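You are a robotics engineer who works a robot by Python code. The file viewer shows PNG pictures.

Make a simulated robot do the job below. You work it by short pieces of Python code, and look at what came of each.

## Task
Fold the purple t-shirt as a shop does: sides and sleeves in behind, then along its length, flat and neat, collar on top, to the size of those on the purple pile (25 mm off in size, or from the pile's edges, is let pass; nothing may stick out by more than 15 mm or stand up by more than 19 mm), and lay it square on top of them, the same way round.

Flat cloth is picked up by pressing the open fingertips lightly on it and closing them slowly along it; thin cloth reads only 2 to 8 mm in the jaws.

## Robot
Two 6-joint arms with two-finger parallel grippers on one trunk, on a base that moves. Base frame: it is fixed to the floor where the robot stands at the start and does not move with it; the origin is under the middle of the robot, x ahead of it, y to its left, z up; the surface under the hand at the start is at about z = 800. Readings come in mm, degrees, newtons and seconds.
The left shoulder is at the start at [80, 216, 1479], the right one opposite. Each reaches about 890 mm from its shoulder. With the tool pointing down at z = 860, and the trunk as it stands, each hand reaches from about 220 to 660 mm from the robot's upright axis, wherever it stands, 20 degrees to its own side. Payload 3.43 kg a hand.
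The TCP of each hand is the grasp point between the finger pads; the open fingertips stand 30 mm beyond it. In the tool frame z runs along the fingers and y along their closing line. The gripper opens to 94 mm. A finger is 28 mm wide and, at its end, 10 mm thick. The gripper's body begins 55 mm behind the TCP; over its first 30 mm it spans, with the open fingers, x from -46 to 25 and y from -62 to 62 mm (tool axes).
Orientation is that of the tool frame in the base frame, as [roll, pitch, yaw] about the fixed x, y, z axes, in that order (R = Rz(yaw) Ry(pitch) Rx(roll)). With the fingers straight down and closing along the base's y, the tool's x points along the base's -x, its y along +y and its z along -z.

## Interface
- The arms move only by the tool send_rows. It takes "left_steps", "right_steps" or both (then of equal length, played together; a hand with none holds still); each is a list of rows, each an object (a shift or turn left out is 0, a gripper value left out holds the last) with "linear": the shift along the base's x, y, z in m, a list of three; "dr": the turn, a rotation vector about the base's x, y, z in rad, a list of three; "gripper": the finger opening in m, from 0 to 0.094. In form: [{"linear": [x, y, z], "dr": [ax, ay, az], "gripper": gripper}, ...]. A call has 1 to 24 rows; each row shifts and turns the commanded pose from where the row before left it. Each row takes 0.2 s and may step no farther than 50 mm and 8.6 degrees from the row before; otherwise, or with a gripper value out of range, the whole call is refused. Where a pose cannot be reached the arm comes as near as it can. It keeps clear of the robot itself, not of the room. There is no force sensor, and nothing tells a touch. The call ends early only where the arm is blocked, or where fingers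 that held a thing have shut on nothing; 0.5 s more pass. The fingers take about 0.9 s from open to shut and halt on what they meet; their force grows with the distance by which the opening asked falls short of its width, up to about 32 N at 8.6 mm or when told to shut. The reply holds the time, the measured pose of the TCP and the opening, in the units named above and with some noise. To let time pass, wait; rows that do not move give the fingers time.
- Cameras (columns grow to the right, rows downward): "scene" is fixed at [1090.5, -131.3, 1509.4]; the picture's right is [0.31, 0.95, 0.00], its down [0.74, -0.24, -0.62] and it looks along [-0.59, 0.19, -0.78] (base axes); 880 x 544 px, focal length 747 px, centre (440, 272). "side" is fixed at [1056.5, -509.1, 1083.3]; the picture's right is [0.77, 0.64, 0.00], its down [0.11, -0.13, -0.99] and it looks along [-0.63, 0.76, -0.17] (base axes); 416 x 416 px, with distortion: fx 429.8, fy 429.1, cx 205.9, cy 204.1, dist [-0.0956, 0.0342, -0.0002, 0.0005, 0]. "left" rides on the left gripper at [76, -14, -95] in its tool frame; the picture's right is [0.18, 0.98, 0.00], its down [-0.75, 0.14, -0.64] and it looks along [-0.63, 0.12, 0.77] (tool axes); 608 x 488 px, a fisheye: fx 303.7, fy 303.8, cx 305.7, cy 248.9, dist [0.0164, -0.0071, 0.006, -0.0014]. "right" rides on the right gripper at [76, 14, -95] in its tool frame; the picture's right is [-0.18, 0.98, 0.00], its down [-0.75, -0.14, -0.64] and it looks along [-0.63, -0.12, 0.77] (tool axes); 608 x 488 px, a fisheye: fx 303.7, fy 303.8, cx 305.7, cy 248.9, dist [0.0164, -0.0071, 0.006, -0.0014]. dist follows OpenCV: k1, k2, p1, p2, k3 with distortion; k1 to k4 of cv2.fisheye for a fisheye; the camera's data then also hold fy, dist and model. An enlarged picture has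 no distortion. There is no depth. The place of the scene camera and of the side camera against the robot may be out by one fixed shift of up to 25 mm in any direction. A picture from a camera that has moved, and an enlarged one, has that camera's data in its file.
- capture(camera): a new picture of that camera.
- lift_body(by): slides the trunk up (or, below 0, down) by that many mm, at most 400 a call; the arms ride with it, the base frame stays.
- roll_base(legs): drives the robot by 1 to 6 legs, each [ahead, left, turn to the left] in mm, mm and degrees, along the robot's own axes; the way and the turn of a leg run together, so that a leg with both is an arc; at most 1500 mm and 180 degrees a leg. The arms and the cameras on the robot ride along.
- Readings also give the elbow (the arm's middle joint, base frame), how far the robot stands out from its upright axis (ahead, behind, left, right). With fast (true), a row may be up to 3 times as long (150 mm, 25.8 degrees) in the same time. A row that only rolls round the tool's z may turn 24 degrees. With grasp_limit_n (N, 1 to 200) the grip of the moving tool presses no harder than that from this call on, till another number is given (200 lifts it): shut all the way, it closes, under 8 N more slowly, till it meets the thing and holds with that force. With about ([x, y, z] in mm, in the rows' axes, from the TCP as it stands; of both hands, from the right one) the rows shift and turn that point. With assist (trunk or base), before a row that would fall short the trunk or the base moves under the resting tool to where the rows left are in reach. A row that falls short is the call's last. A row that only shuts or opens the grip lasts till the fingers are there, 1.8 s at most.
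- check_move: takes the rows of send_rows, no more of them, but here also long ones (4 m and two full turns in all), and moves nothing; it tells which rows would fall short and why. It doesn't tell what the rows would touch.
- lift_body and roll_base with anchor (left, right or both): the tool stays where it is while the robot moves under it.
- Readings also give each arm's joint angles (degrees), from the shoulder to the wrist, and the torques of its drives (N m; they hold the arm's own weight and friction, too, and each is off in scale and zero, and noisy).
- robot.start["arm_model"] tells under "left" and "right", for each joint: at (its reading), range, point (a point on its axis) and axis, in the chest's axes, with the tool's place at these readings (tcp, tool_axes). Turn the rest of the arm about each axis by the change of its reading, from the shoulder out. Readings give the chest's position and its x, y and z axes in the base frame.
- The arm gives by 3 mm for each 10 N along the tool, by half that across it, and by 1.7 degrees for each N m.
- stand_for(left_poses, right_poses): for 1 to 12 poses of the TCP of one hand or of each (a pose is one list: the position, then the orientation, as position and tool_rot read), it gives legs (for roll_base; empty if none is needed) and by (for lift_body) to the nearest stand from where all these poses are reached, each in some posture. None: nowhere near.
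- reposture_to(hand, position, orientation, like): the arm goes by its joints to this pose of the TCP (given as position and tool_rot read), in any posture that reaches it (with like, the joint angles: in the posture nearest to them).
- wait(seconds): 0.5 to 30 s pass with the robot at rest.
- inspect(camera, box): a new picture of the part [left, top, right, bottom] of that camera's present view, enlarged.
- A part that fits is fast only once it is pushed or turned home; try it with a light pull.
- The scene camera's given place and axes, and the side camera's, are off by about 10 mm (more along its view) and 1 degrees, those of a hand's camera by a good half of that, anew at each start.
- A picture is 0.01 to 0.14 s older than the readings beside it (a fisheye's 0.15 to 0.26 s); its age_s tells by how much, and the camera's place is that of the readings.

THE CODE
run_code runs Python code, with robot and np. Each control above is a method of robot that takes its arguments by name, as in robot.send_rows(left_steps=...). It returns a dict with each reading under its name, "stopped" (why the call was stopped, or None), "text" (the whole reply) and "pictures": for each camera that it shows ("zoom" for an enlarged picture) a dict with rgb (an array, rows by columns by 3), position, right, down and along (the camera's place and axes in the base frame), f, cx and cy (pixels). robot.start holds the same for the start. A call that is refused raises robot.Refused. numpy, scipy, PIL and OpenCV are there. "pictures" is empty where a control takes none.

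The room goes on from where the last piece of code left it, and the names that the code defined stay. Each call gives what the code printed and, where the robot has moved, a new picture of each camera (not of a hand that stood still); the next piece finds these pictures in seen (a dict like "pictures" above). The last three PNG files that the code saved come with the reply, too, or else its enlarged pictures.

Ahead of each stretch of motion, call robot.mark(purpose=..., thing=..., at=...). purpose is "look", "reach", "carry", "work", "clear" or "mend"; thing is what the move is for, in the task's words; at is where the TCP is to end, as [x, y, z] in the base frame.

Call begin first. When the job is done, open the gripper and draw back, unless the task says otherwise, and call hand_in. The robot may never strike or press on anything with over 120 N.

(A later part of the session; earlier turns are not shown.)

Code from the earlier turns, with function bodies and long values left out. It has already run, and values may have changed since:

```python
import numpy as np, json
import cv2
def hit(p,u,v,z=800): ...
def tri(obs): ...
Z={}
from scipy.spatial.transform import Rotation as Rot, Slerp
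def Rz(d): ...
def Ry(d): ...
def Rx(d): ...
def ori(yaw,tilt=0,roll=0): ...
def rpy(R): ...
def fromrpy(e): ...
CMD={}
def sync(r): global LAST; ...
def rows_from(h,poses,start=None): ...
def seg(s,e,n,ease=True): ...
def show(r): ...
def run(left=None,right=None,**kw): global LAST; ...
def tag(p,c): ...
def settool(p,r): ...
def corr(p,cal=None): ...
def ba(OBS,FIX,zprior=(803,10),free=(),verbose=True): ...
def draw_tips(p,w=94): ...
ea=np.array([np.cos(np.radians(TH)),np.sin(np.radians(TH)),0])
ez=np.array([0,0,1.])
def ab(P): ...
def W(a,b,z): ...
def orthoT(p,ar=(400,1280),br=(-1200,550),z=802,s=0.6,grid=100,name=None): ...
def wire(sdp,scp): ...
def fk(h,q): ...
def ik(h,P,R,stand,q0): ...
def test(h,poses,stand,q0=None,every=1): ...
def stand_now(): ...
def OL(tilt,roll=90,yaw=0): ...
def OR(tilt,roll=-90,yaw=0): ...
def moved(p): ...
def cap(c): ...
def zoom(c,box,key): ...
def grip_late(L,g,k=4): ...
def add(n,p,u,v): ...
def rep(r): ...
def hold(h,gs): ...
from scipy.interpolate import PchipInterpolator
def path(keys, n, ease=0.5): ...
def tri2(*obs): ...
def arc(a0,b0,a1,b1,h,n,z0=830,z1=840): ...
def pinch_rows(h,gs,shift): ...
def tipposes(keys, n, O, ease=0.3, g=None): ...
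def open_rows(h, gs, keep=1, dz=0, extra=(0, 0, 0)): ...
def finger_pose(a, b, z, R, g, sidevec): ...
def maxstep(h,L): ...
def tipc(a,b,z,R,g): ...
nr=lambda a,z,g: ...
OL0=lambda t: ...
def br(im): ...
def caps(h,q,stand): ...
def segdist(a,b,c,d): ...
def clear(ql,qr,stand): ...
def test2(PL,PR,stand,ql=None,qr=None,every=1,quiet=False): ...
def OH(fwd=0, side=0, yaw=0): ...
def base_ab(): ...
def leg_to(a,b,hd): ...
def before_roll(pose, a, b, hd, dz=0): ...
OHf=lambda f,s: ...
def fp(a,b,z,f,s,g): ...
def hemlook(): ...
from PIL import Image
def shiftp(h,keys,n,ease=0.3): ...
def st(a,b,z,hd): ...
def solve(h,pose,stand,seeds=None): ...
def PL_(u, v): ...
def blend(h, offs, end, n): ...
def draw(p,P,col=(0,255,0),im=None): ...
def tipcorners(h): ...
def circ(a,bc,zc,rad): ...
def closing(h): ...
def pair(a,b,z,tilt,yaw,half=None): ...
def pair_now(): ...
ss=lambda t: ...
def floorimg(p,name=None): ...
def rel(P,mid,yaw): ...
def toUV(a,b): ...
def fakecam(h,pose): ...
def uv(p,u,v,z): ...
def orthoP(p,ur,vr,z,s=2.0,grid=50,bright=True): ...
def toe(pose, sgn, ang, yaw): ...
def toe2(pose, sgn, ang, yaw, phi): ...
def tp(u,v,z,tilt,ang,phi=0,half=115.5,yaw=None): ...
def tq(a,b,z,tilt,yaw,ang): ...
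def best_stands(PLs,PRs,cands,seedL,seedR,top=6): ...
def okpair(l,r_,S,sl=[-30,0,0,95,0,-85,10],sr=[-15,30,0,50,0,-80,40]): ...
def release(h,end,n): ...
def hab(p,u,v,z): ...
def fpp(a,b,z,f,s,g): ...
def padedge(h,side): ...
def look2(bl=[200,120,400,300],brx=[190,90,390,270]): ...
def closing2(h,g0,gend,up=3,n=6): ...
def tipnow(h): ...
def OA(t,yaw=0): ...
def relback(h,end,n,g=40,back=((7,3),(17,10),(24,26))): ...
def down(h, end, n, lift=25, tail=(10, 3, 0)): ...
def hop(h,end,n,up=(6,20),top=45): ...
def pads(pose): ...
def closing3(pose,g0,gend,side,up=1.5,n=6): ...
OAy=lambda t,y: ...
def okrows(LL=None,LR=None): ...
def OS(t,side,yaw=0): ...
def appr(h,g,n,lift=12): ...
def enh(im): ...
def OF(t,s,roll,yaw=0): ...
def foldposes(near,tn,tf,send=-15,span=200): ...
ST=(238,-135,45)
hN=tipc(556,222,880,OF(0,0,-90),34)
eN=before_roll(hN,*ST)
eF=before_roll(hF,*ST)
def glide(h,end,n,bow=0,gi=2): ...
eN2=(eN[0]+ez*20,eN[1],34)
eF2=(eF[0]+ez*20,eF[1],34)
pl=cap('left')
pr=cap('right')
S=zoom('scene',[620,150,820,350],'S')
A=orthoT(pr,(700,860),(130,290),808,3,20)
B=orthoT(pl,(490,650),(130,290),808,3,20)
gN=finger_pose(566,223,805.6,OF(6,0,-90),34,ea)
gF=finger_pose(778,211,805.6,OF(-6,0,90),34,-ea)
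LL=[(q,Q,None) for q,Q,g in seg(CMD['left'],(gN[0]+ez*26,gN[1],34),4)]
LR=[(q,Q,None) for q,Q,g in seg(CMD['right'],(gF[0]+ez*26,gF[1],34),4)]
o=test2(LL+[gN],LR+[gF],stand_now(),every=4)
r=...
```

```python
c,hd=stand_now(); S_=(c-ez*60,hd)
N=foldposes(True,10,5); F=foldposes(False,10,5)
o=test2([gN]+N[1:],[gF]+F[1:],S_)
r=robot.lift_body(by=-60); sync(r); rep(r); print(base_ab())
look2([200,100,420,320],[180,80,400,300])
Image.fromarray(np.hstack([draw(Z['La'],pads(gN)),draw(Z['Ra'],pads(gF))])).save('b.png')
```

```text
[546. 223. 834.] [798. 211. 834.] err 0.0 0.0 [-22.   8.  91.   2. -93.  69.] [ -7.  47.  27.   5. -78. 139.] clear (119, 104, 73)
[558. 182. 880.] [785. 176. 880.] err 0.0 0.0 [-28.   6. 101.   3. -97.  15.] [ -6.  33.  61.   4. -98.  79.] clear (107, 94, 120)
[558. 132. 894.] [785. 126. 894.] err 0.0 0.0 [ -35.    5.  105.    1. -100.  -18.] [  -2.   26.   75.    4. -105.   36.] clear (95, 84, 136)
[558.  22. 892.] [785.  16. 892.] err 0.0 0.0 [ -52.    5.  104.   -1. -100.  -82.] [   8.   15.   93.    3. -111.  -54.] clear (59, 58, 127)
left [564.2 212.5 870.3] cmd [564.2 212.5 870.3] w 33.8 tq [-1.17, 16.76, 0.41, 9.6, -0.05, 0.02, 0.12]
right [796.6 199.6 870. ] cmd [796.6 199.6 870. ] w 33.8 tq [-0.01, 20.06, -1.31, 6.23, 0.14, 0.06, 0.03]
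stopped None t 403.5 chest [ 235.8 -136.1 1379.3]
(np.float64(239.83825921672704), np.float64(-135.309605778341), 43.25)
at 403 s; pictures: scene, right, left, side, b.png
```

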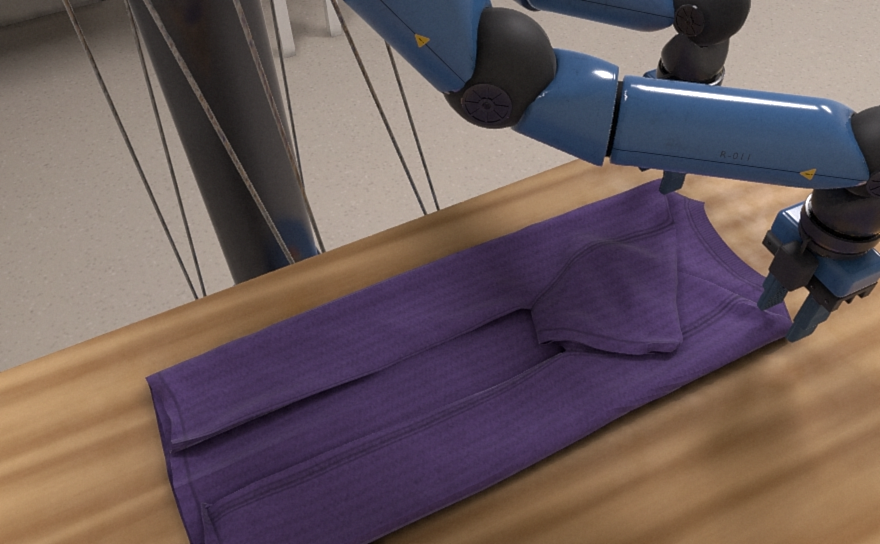

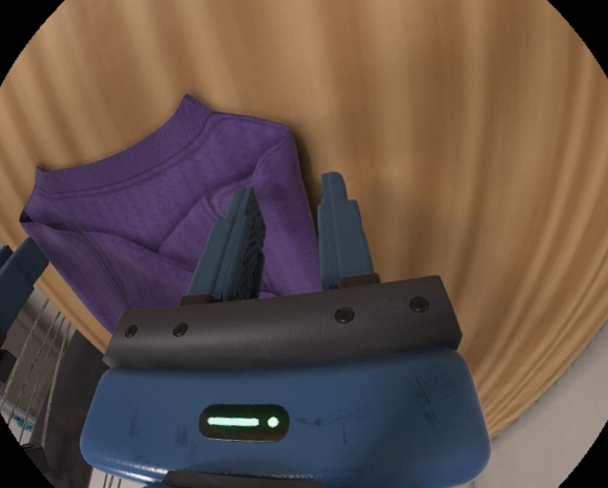

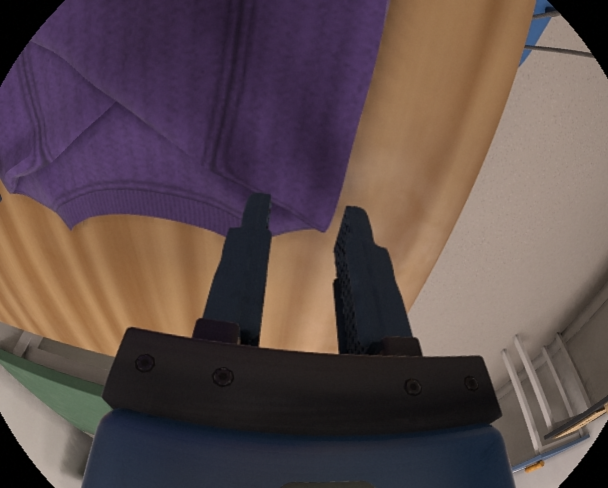

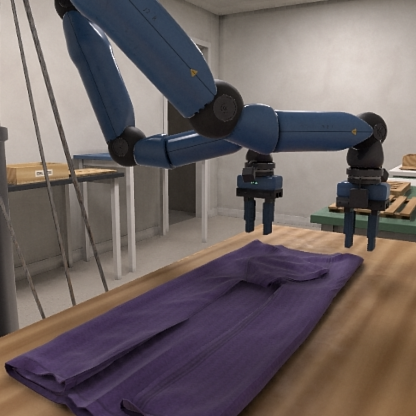

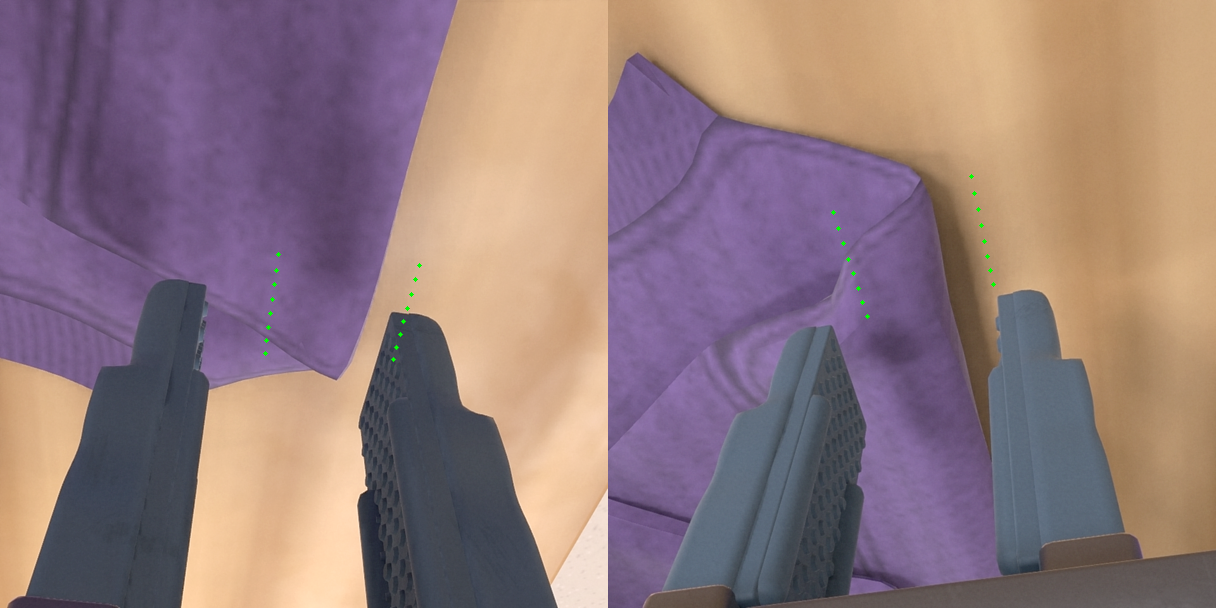

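```python
gN=finger_pose(566,223,805.8,OF(6,0,-90),34,ea); gF=finger_pose(778,212,806.0,OF(-6,0,90),34,-ea)
def appr2(h,g,n,lift=16):
    s=seg(CMD[h],(g[0]+ez*lift,g[1],g[2]),n)
    return [(q,Q,None) for q,Q,gg in s]+[(g[0]+ez*5,g[1],None),(g[0],g[1],None)]
LL=appr2('left',gN,3,20)+closing3(gN,34,5,ea,up=0.5,n=6)
LR=appr2('right',gF,3,20)+closing3(gF,34,5,-ea,up=0.5,n=6)
o=test2(LL,LR,stand_now(),every=4)
if okrows(LL,LR):
    robot.mark(purpose='reach',thing='shoulders of the purple t-shirt',at=[float(x) for x in LL[-1][0]])
    r=run(LL,LR); rep(r); print(tipnow('left'),tipnow('right'))
    look2([210,120,410,320],[190,100,390,300])
    S=zoom('scene',[620,150,840,370],'S'); Image.fromarray(br(S['rgb'])).save('a.png')
    pd=zoom('side',[230,200,390,320],'D'); Image.fromarray(cv2.resize(br(pd['rgb']),(832,832),interpolation=cv2.INTER_CUBIC)).save('c.png')
```

```text
[559. 216. 865.] [797. 203. 865.] err 0.0 0.0 [ -24.   12.   91.    1. -102.   70.] [ -7.  39.  49.   1. -89. 142.] clear (93, 111, 108)
[546. 223. 834.] [798. 212. 834.] err 0.0 0.0 [-22.   8.  91.   2. -93.  69.] [ -7.  48.  25.   5. -77. 139.] clear (119, 105, 73)
[554. 223. 835.] [790. 212. 835.] err 0.0 0.0 [-22.   9.  90.   2. -93.  69.] [ -7.  45.  31.   5. -80. 140.] clear (104, 107, 74)
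[560. 223. 836.] [784. 212. 836.] err 0.0 0.0 [-23.  10.  88.   2. -93.  70.] [ -8.  43.  35.   5. -82. 140.] clear (91, 109, 75)
left (np.float64(15.0), np.float64(2.5))
right (np.float64(15.0), np.float64(2.6))
every row is in reach
left [560.1 223.4 835.8] cmd [560.4 223.  835.9] w 3.8 tq [-0.9, 15.33, 1.14, 9.64, -0.1, 0.12, 0.12]
right [783.2 212.3 836. ] cmd [783.6 212.  836.1] w 4.2 tq [-0.8, 20.63, -1.25, 5.8, 0.22, -0.03, 0.11]
stopped None t 407.6 chest [ 235.8 -136.6 1379.3]
[563.51369526 223.         806.03867884] [780.48630474 212.         806.23867884]
at 408 s; pictures: scene, right, left, side, b.png, a.png, c.png
```

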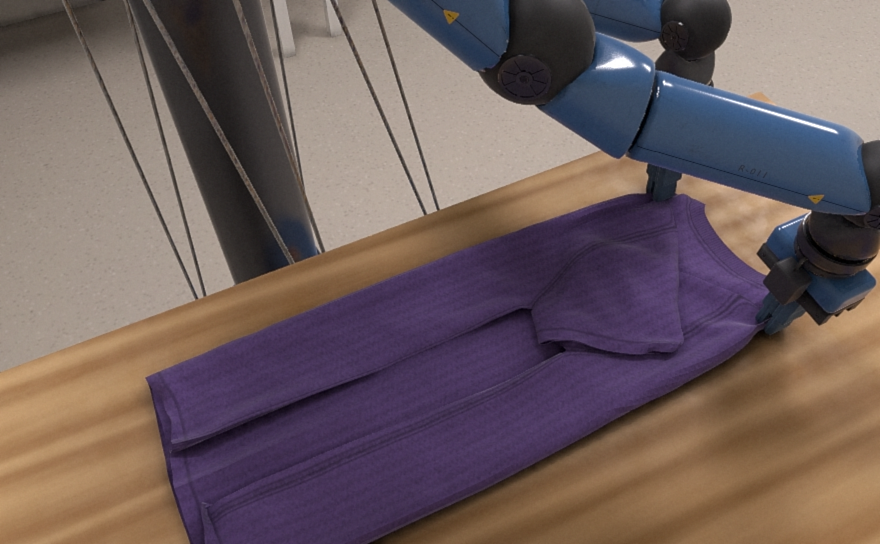

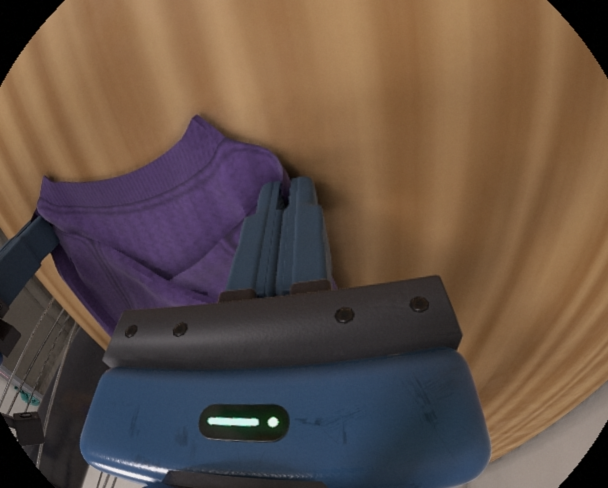

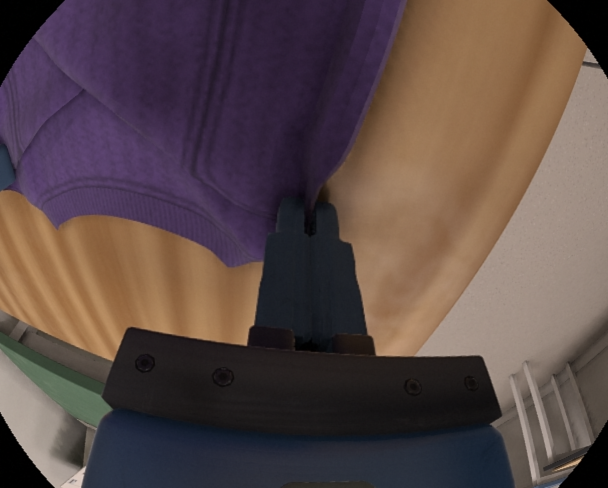

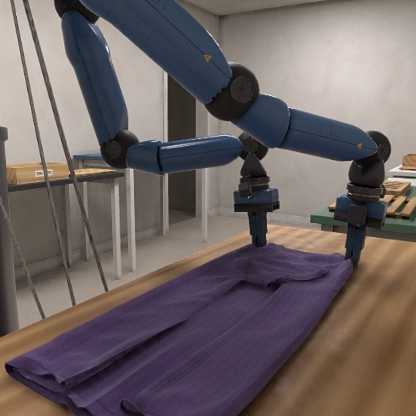

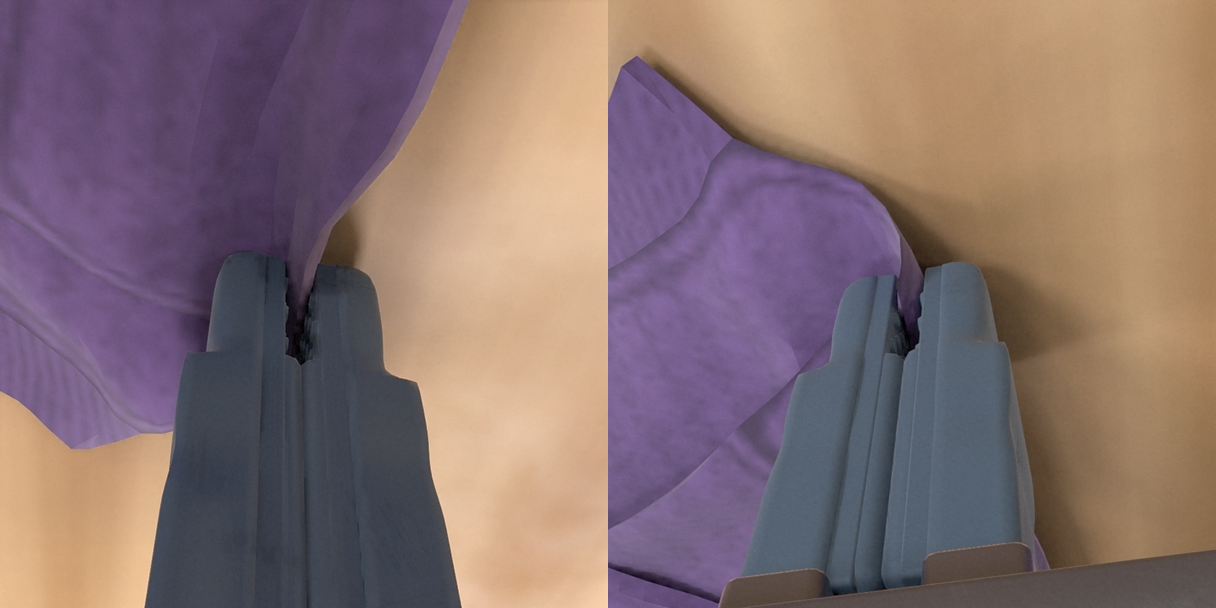

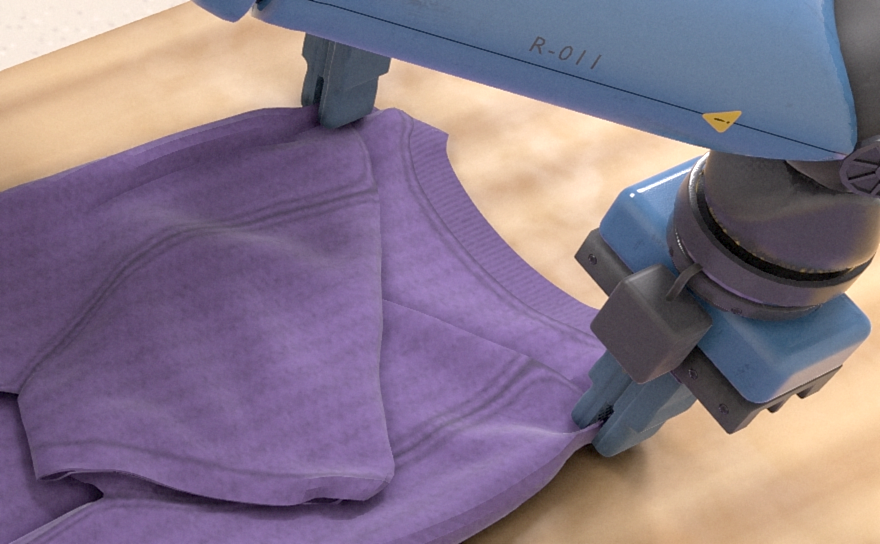

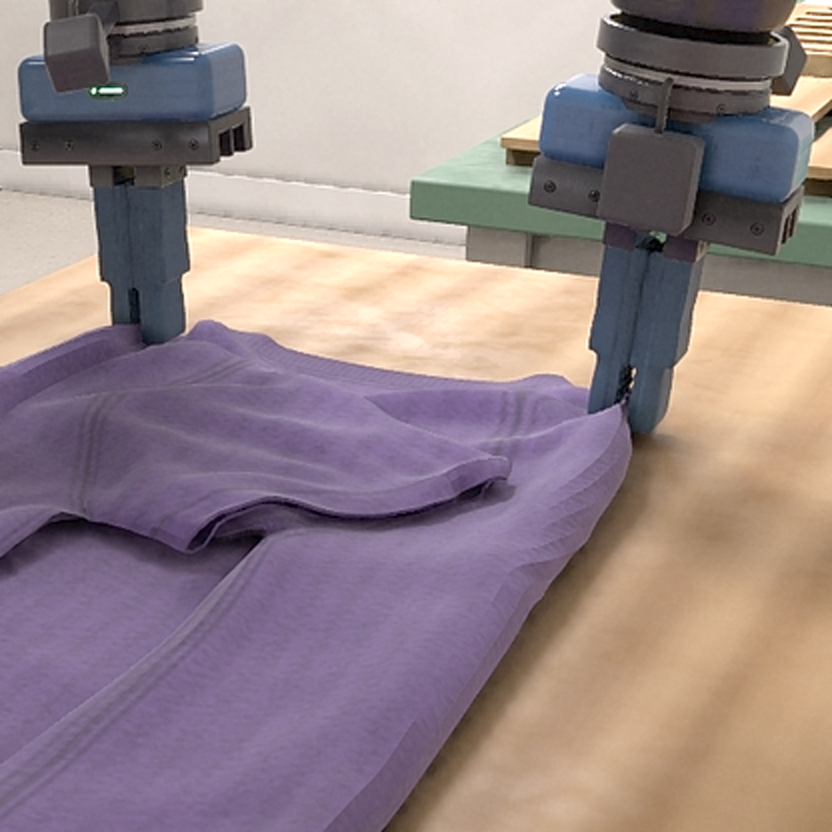

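```python
FK=np.array([[0,0,806,0,0],[12,6,826,0.3,0.2],[45,26,847,0.8,0.6],[88,62,858,1,1],[135,115,860,1,1],[180,190,860,1,1]])  # roll, travel, z, spread, lean
FI=PchipInterpolator(FK[:,0],FK[:,1:],axis=0)
def foldpair(r_):
    d,z,sp,ln=FI(r_)
    return tipc(563.5-5*sp,223-d,z,OF(6+4*ln,0,-90+r_),None),tipc(780.5+5*sp,212-d,z,OF(-6+1*ln,0,90-r_),None)
rs=[3,9]+list(np.linspace(9,90,11)[1:])
P=[foldpair(x) for x in rs]; LL=[p[0] for p in P]; LR=[p[1] for p in P]
o=test2(LL,LR,stand_now(),every=4)
if okrows(LL,LR) and min(x[1] for x in o[0])>15:
    robot.mark(purpose='work',thing='collar half of the purple t-shirt',at=[float(x) for x in W(558,-400,860)])
    r=run(LL,LR); rep(r)
    S=zoom('scene',[520,130,840,370],'S'); Image.fromarray(br(S['rgb'])).save('a.png')
    pd=zoom('side',[200,190,390,330],'D'); Image.fromarray(cv2.resize(br(pd['rgb']),(832,832),interpolation=cv2.INTER_CUBIC)).save('c.png')
```

```text
[560. 222. 842.] [784. 211. 842.] err 0.0 0.0 [-23.  10.  90.   2. -94.  67.] [ -8.  42.  38.   5. -84. 137.] clear (92, 108, 81)
[556. 205. 872.] [787. 194. 872.] err 0.0 0.0 [-24.   8.  97.   3. -98.  38.] [ -7.  37.  53.   4. -93. 107.] clear (113, 101, 111)
[554. 181. 883.] [788. 170. 884.] err 0.0 0.0 [-27.   6. 102.   3. -99.   9.] [ -5.  33.  62.   4. -99.  73.] clear (108, 94, 125)
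[553. 159. 888.] [788. 148. 888.] err 0.0 0.0 [-31.   5. 104.   2. -99. -12.] [  -3.   30.   68.    4. -102.   47.] clear (107, 89, 131)
left (np.float64(10.9), np.float64(8.1))
right (np.float64(10.9), np.float64(8.1))
every row is in reach
left [552.9 159.4 886.9] cmd [553.3 159.1 887.7] w 3.4 tq [-0.41, 13.46, 0.95, 9.35, -0.03, -0.09, 0.16]
right [787.5 148.6 887.6] cmd [788.1 148.1 888. ] w 4.2 tq [0.02, 18.29, -1.27, 6.51, -0.03, 0.16, 0.05]
stopped None t 410.5 chest [ 235.9 -136.4 1379.3]
at 412 s; pictures: scene, right, left, side, a.png, c.png
```

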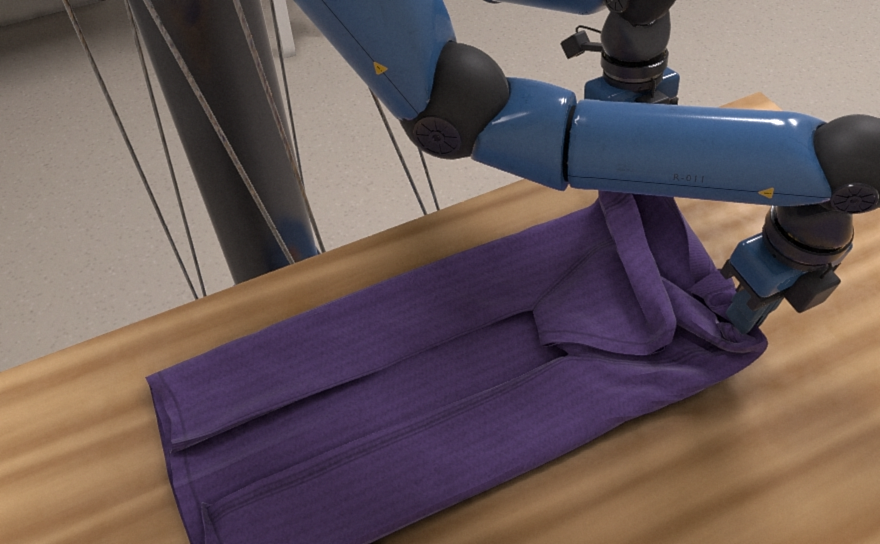

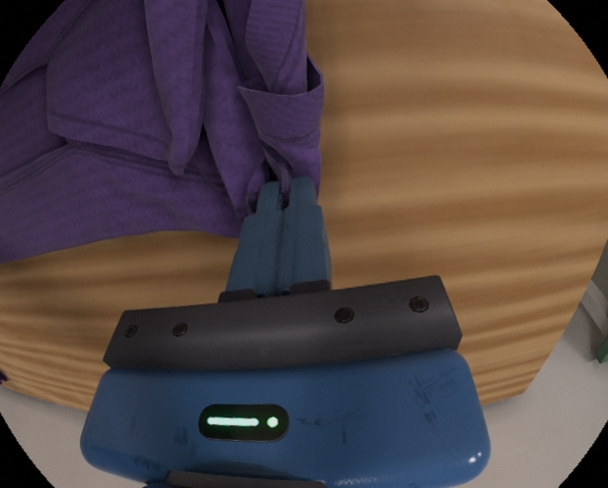

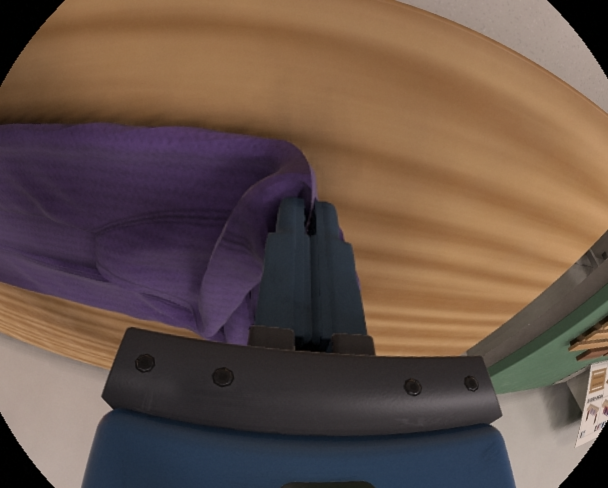

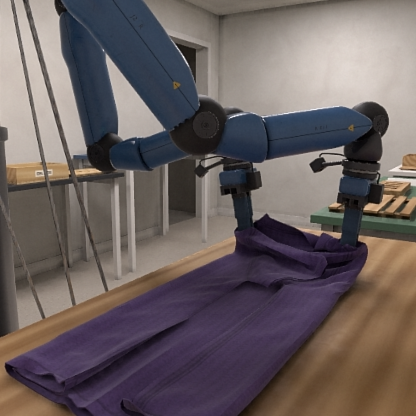

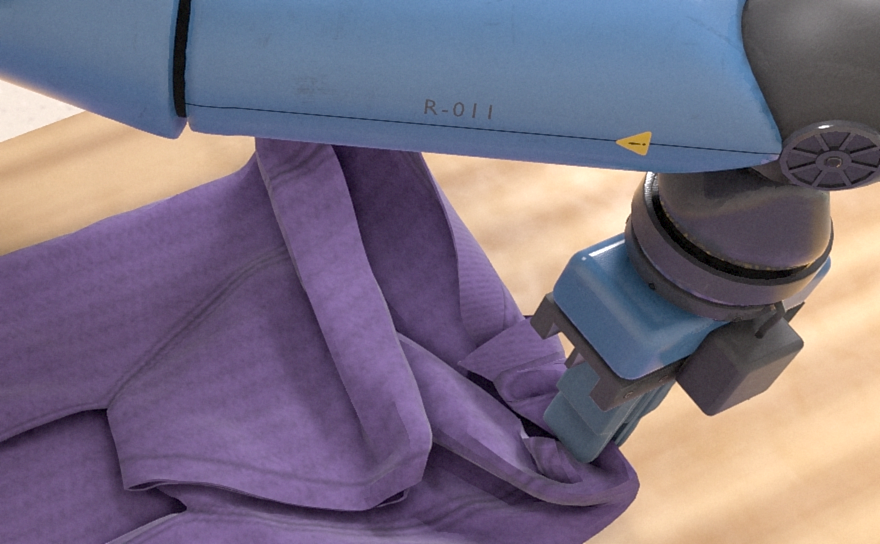

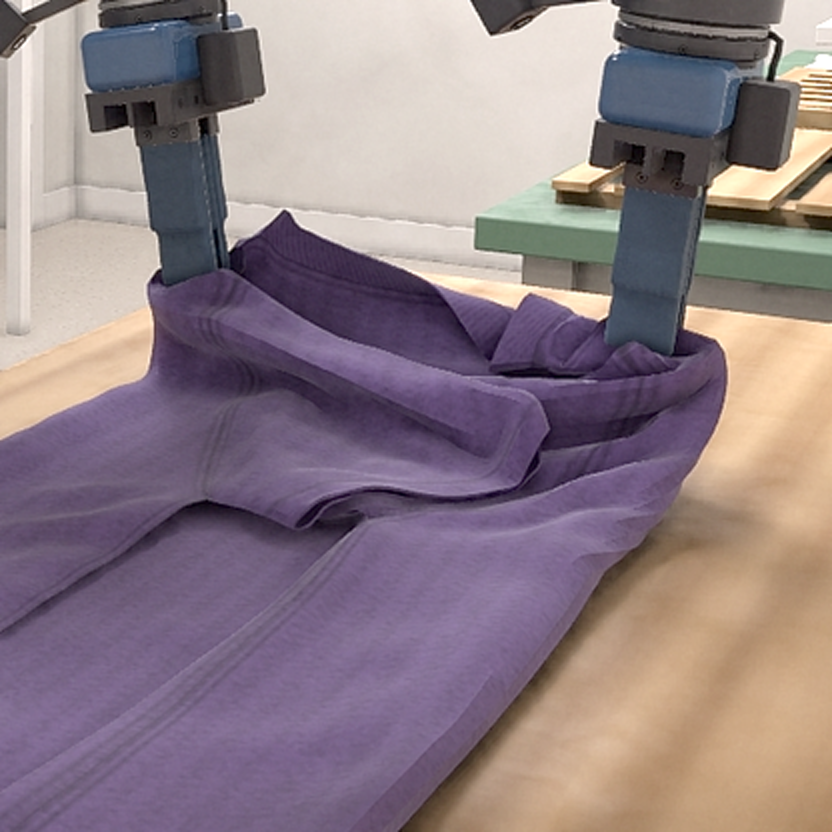

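```python
FK=np.array([[0,0,806,0,0],[12,6,826,0.3,0.2],[45,26,847,0.8,0.6],[88,62,858,1,1],[135,120,864,2.2,1],[180,195,866,1.9,1]])
FI=PchipInterpolator(FK[:,0],FK[:,1:],axis=0)
rs=list(np.linspace(90,180,12)[1:])
P=[foldpair(x) for x in rs]; LL=[p[0] for p in P]; LR=[p[1] for p in P]
o=test2(LL,LR,stand_now(),every=4)
if okrows(LL,LR) and min(x[1] for x in o[0])>15:
    r=run(LL,LR); rep(r)
    S=zoom('scene',[440,130,800,400],'S'); Image.fromarray(br(S['rgb'])).save('a.png')
    pd=zoom('side',[170,190,390,360],'D'); Image.fromarray(cv2.resize(br(pd['rgb']),(832,832),interpolation=cv2.INTER_CUBIC)).save('c.png')
```

```text
[552. 150. 889.] [789. 139. 890.] err 0.0 0.0 [-32.   5. 105.   2. -99. -19.] [  -3.   29.   71.    4. -103.   39.] clear (109, 88, 132)
[547. 109. 893.] [794.  98. 894.] err 0.0 0.0 [ -38.    3.  107.    1. -100.  -46.] [   1.   24.   78.    4. -106.    2.] clear (103, 81, 133)
[548.  58. 895.] [794.  47. 896.] err 0.0 0.0 [ -46.    3.  108.   -0. -101.  -71.] [   6.   19.   87.    3. -110.  -35.] clear (85, 69, 132)
[549.  28. 896.] [793.  17. 896.] err 0.0 0.0 [ -51.    4.  107.   -1. -101.  -83.] [   8.   16.   91.    3. -111.  -54.] clear (69, 61, 131)
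left (np.float64(15.1), np.float64(8.2))
right (np.float64(15.1), np.float64(8.2))
every row is in reach
left [548.9  28.2 895.3] cmd [548.8  28.  895.5] w 3.4 tq [-0.69, 12.18, 0.37, 10.03, -0.01, 0.09, 0.16]
right [792.5  17.1 895.2] cmd [792.6  17.  895.9] w 4.2 tq [-0.67, 14.23, -1.22, 6.16, 0.07, -0.2, 0.02]
stopped None t 415.0 chest [ 235.9 -136.9 1379.3]
at 416 s; pictures: scene, right, left, side, a.png, c.png
```

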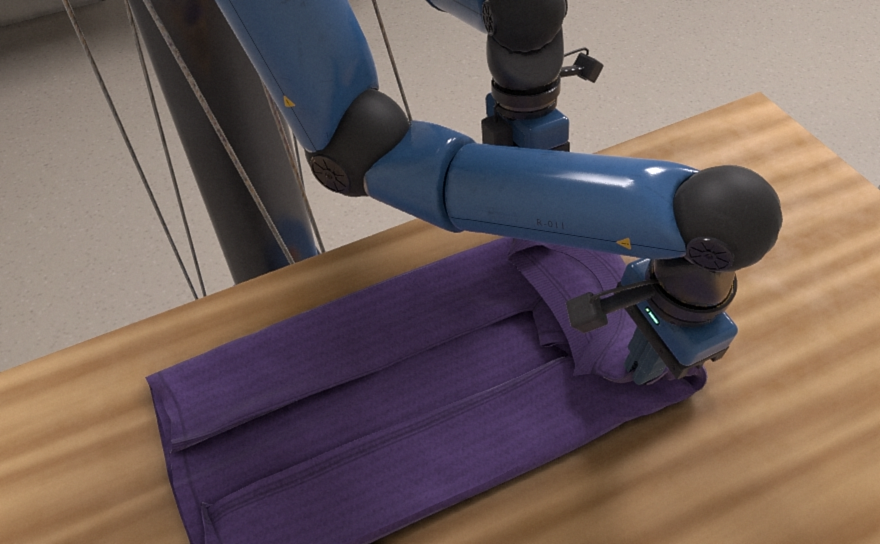

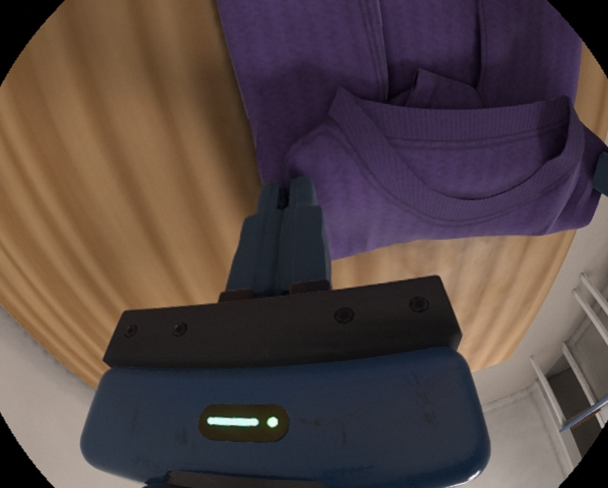

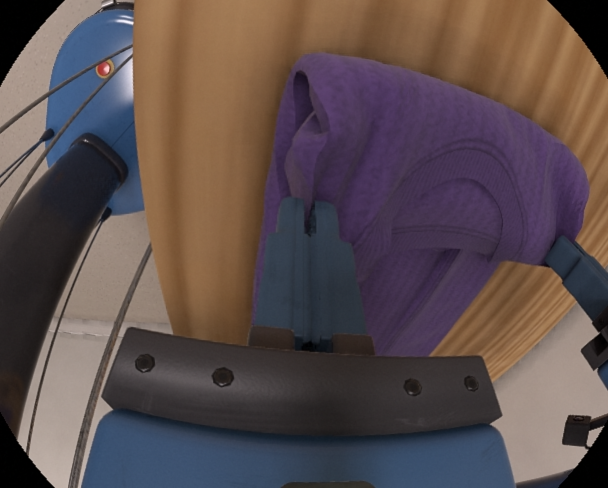

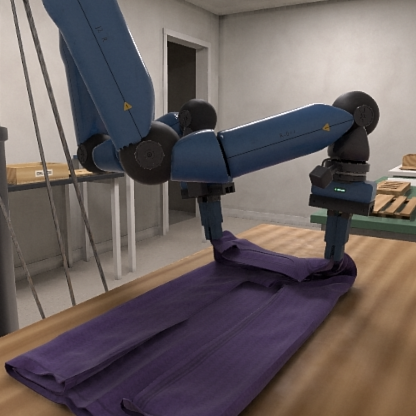

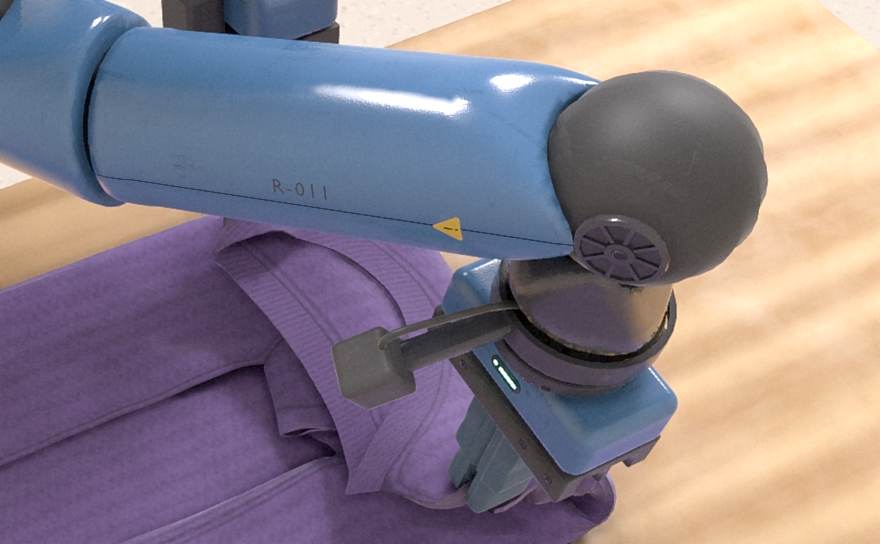

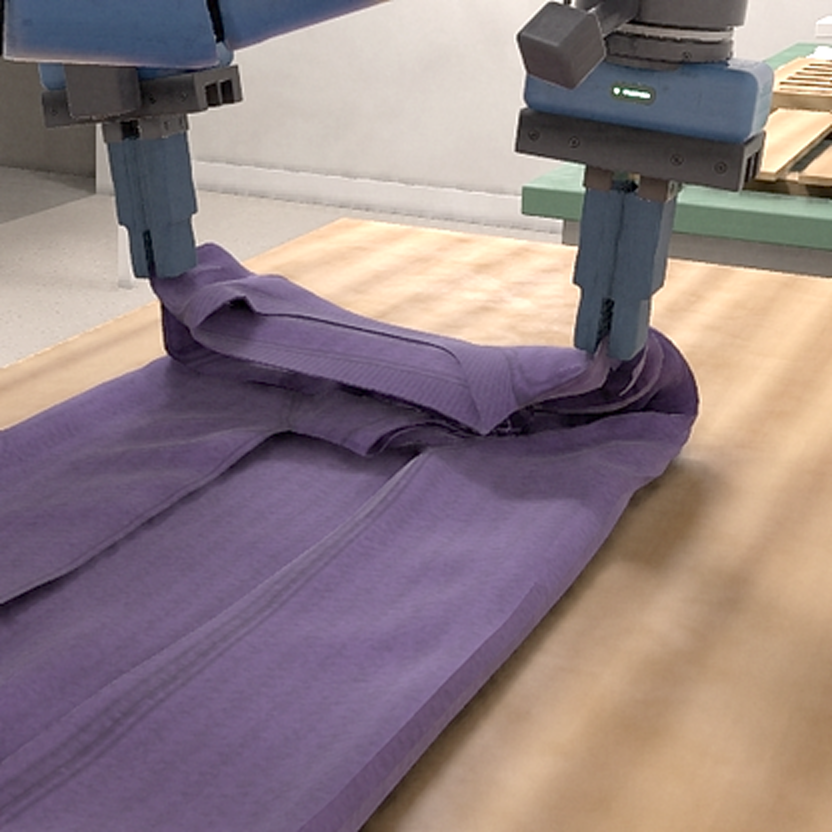

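```python
a0,b0,h0=base_ab()
r=robot.roll_base(legs=[leg_to(a0,b0-200,h0)]); sync(r); rep(r); print(base_ab())
ps=cap('scene'); orthoT(ps,(440,900),(-520,270),806,1.5,50,'a.png')
pd=zoom('side',[80,190,360,416],'D'); Image.fromarray(cv2.resize(br(pd['rgb']),(832,832),interpolation=cv2.INTER_CUBIC)).save('c.png')
```

```text
left [ 546.4 -167.7  894.9] cmd [ 546.4 -167.7  894.9] w 3.4 tq [-1.68, 12.52, 0.63, 9.66, -0.14, 0.14, 0.09]
right [ 790.3 -178.8  895.3] cmd [ 790.3 -178.8  895.3] w 4.2 tq [-0.25, 13.83, -1.25, 6.66, 0.23, -0.06, 0.01]
stopped None t 418.1 chest [ 233.7 -333.2 1379.3]
(np.float64(230.77246839215562), np.float64(-330.0331314159103), 43.35)
at 419 s; pictures: scene, right, left, side, a.png, c.png
```

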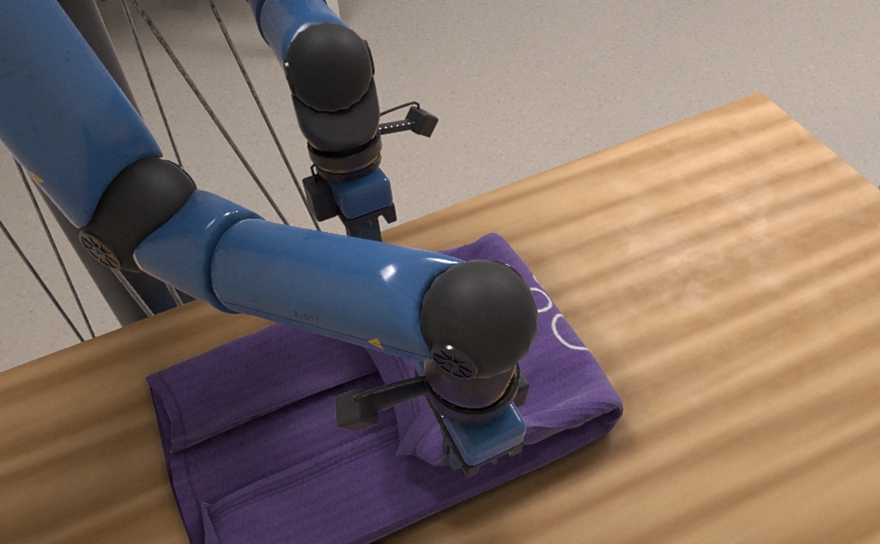

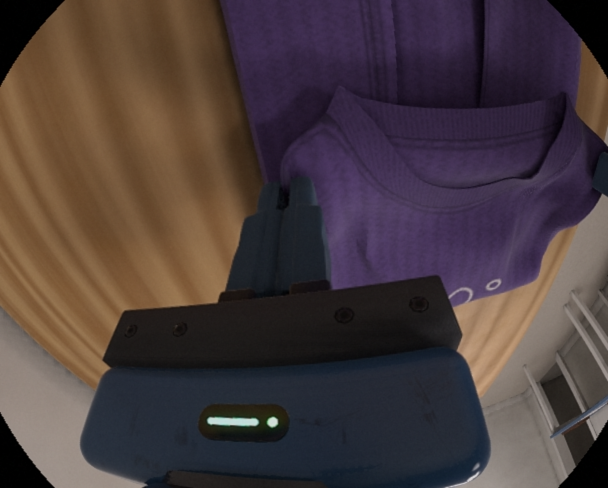

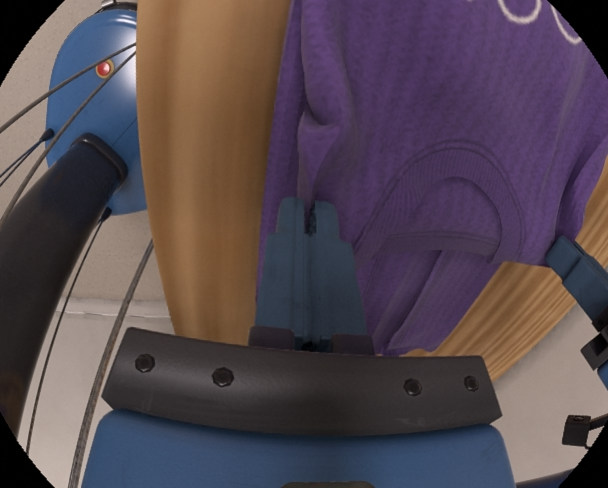

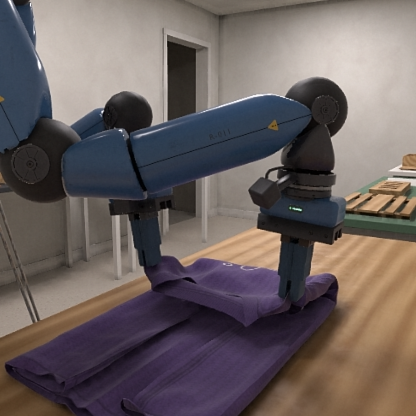

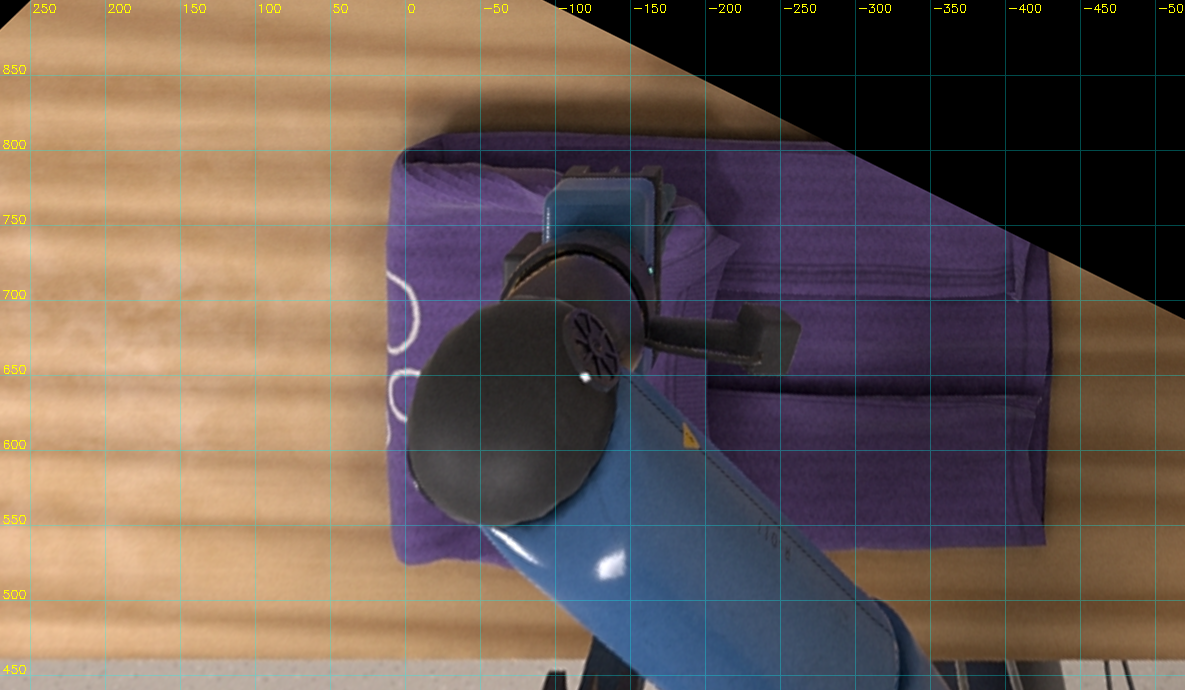

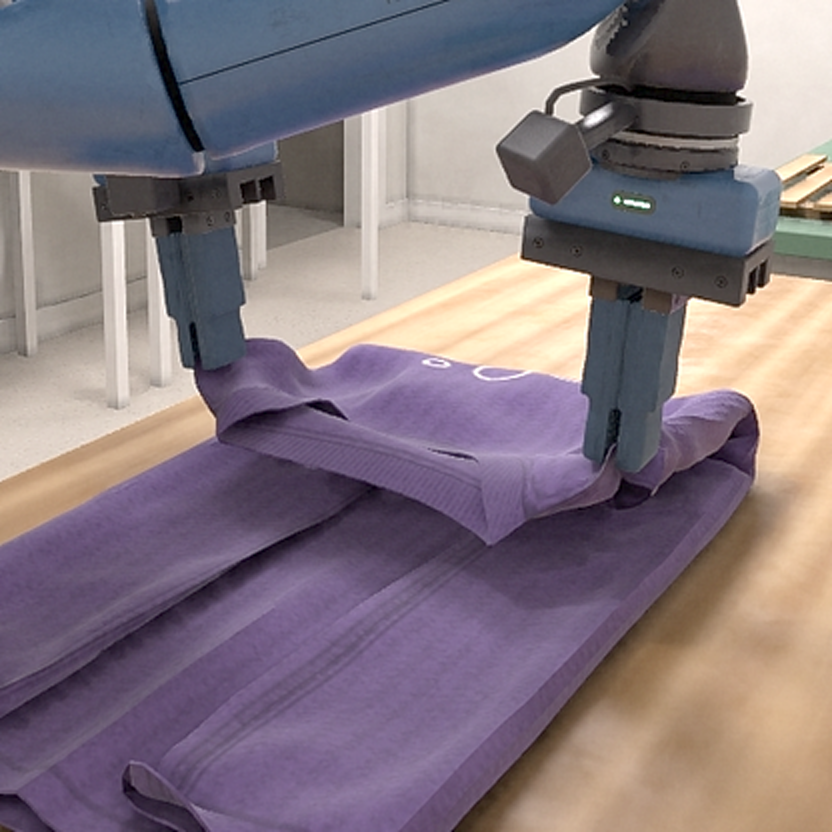

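```python
a0,b0,h0=base_ab()
r=robot.roll_base(legs=[leg_to(a0+3,b0-165,h0)]); sync(r); rep(r); print(base_ab())
ps=cap('scene'); orthoT(ps,(440,900),(-520,270),806,1.5,50,'a.png')
pd=zoom('side',[0,190,330,416],'D'); Image.fromarray(cv2.resize(br(pd['rgb']),(832,832),interpolation=cv2.INTER_CUBIC)).save('c.png')
```

```text
left [ 549.8 -327.7  894.8] cmd [ 549.8 -327.7  894.8] w 3.4 tq [-0.99, 12.97, 0.45, 9.71, -0.16, 0.11, 0.09]
right [ 793.8 -338.9  895.3] cmd [ 793.8 -338.9  895.3] w 4.2 tq [-0.42, 13.93, -1.28, 6.59, 0.14, -0.08, 0.02]
stopped None t 425.3 chest [ 237.1 -493.  1379.3]
(np.float64(238.55802715308127), np.float64(-489.3274033618286), 43.05)
at 426 s; pictures: scene, right, left, side, a.png, c.png
```

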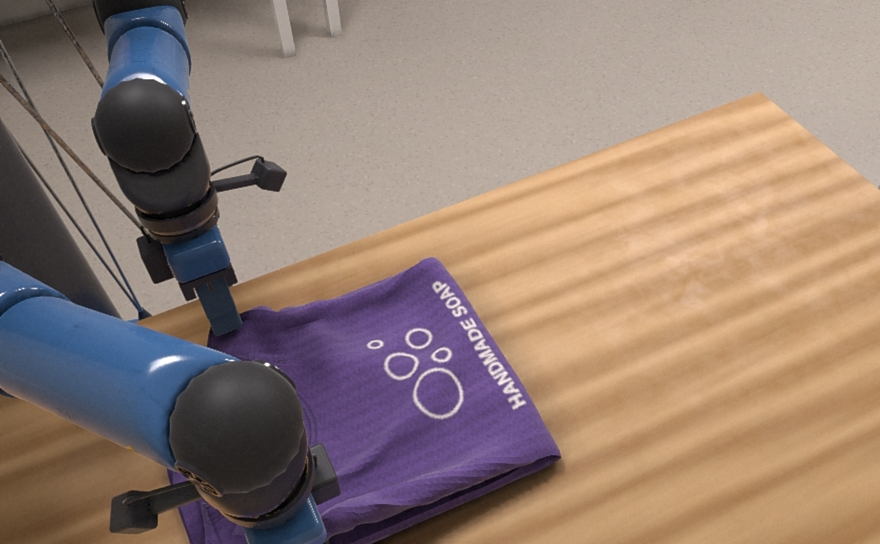

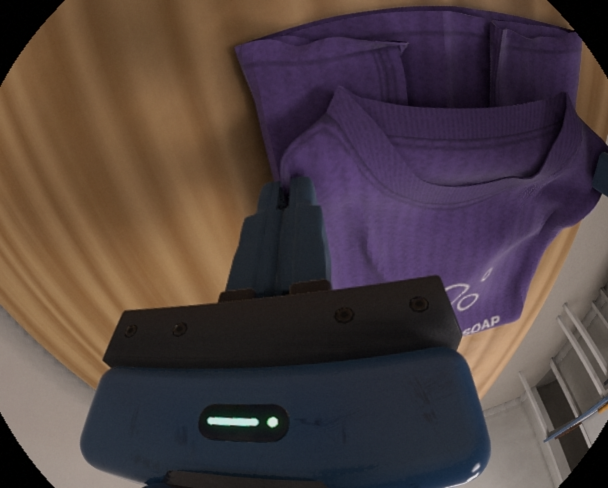

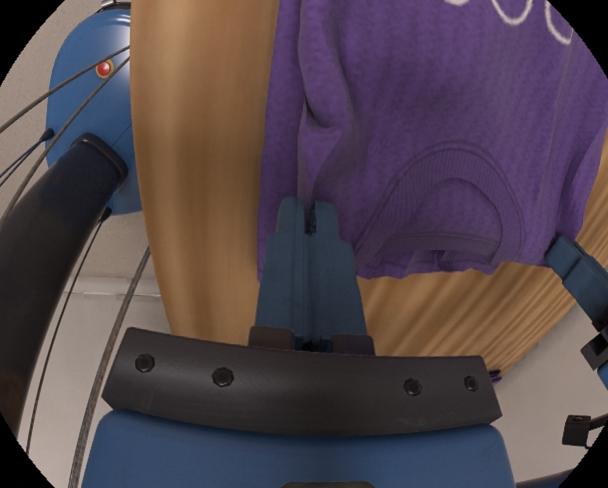

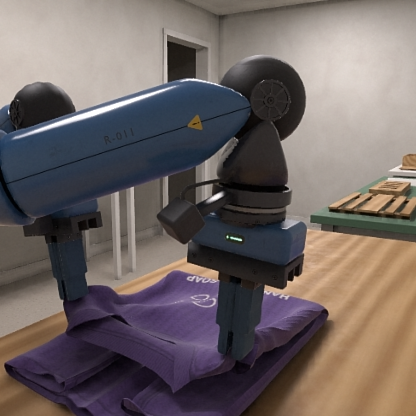

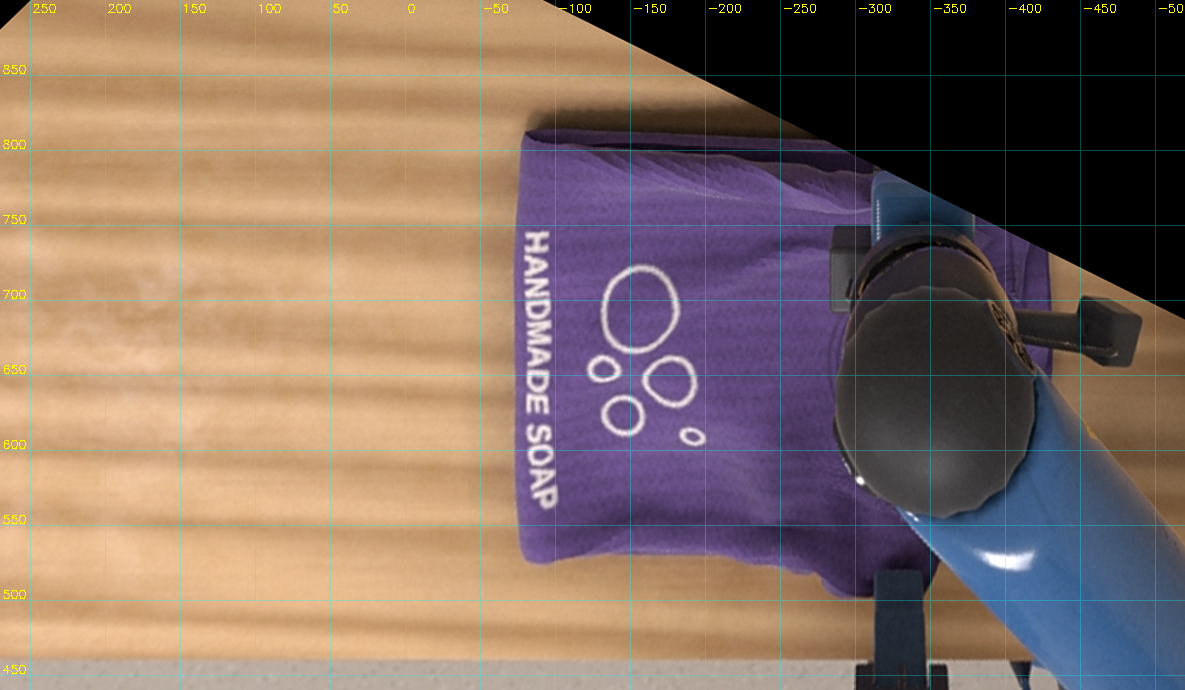

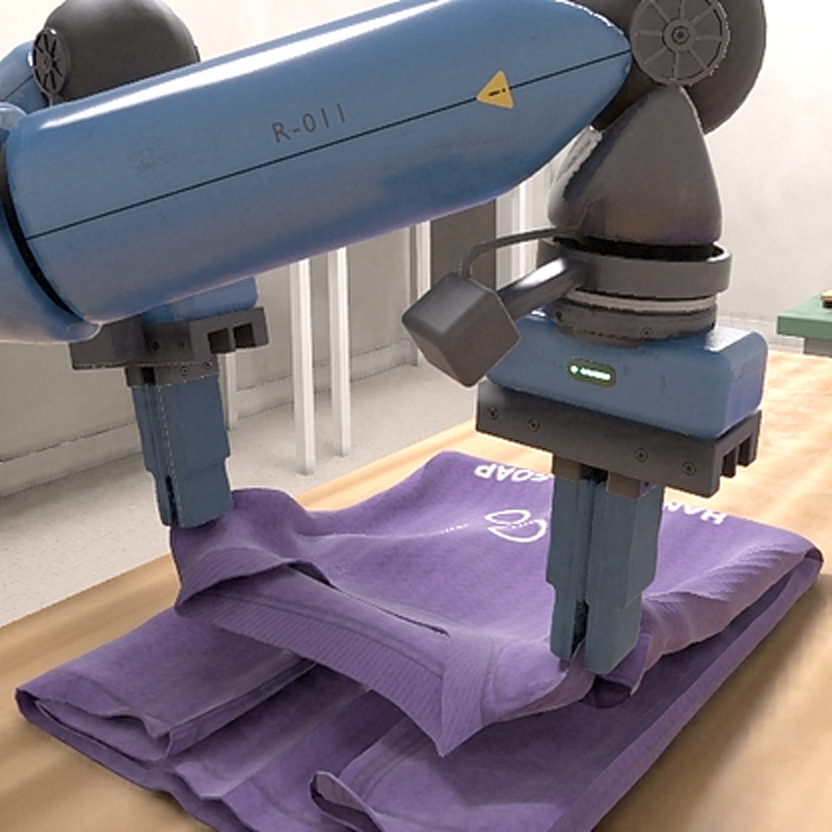

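```python
pr=cap('right'); pl=cap('left'); D=Z['D']
Ra=zoom('right',[220,0,608,340],'Ra'); Image.fromarray(br(Ra['rgb'])).save('b.png')
print('far tip',tri2((pr,342,85),(D,442/2,757/2)))
print('near tip',tri2((pr,566,94),(D,174/2,608/2)))
print('hem far',hab(pr,235,46,806),'hem mid',hab(pr,430,7,803),'hem near',hab(pr,582,35,808))
ps=cap('scene')
print('fold far',tri2((ps,561,458),(D,822/2,560/2)))
S=zoom('scene',[380,230,600,500],'S'); Image.fromarray(br(S['rgb'])).save('a.png')
D2=zoom('side',[160,250,340,400],'D2'); Image.fromarray(cv2.resize(br(D2['rgb']),(832,832),interpolation=cv2.INTER_CUBIC)).save('c.png')
```

```text
far tip (array([ 754.5, -385.7,  832.7]), [2.1, 2.1])
near tip (array([ 598.9, -378.6,  848.6]), [0.3, 0.3])
hem far [808.0, -421.0] hem mid [682.0, -430.0] hem near [536.0, -422.0]
fold far (array([814.4, -80.9, 809. ]), [0.1, 0.1])
at 426 s; pictures: b.png, a.png, c.png
```

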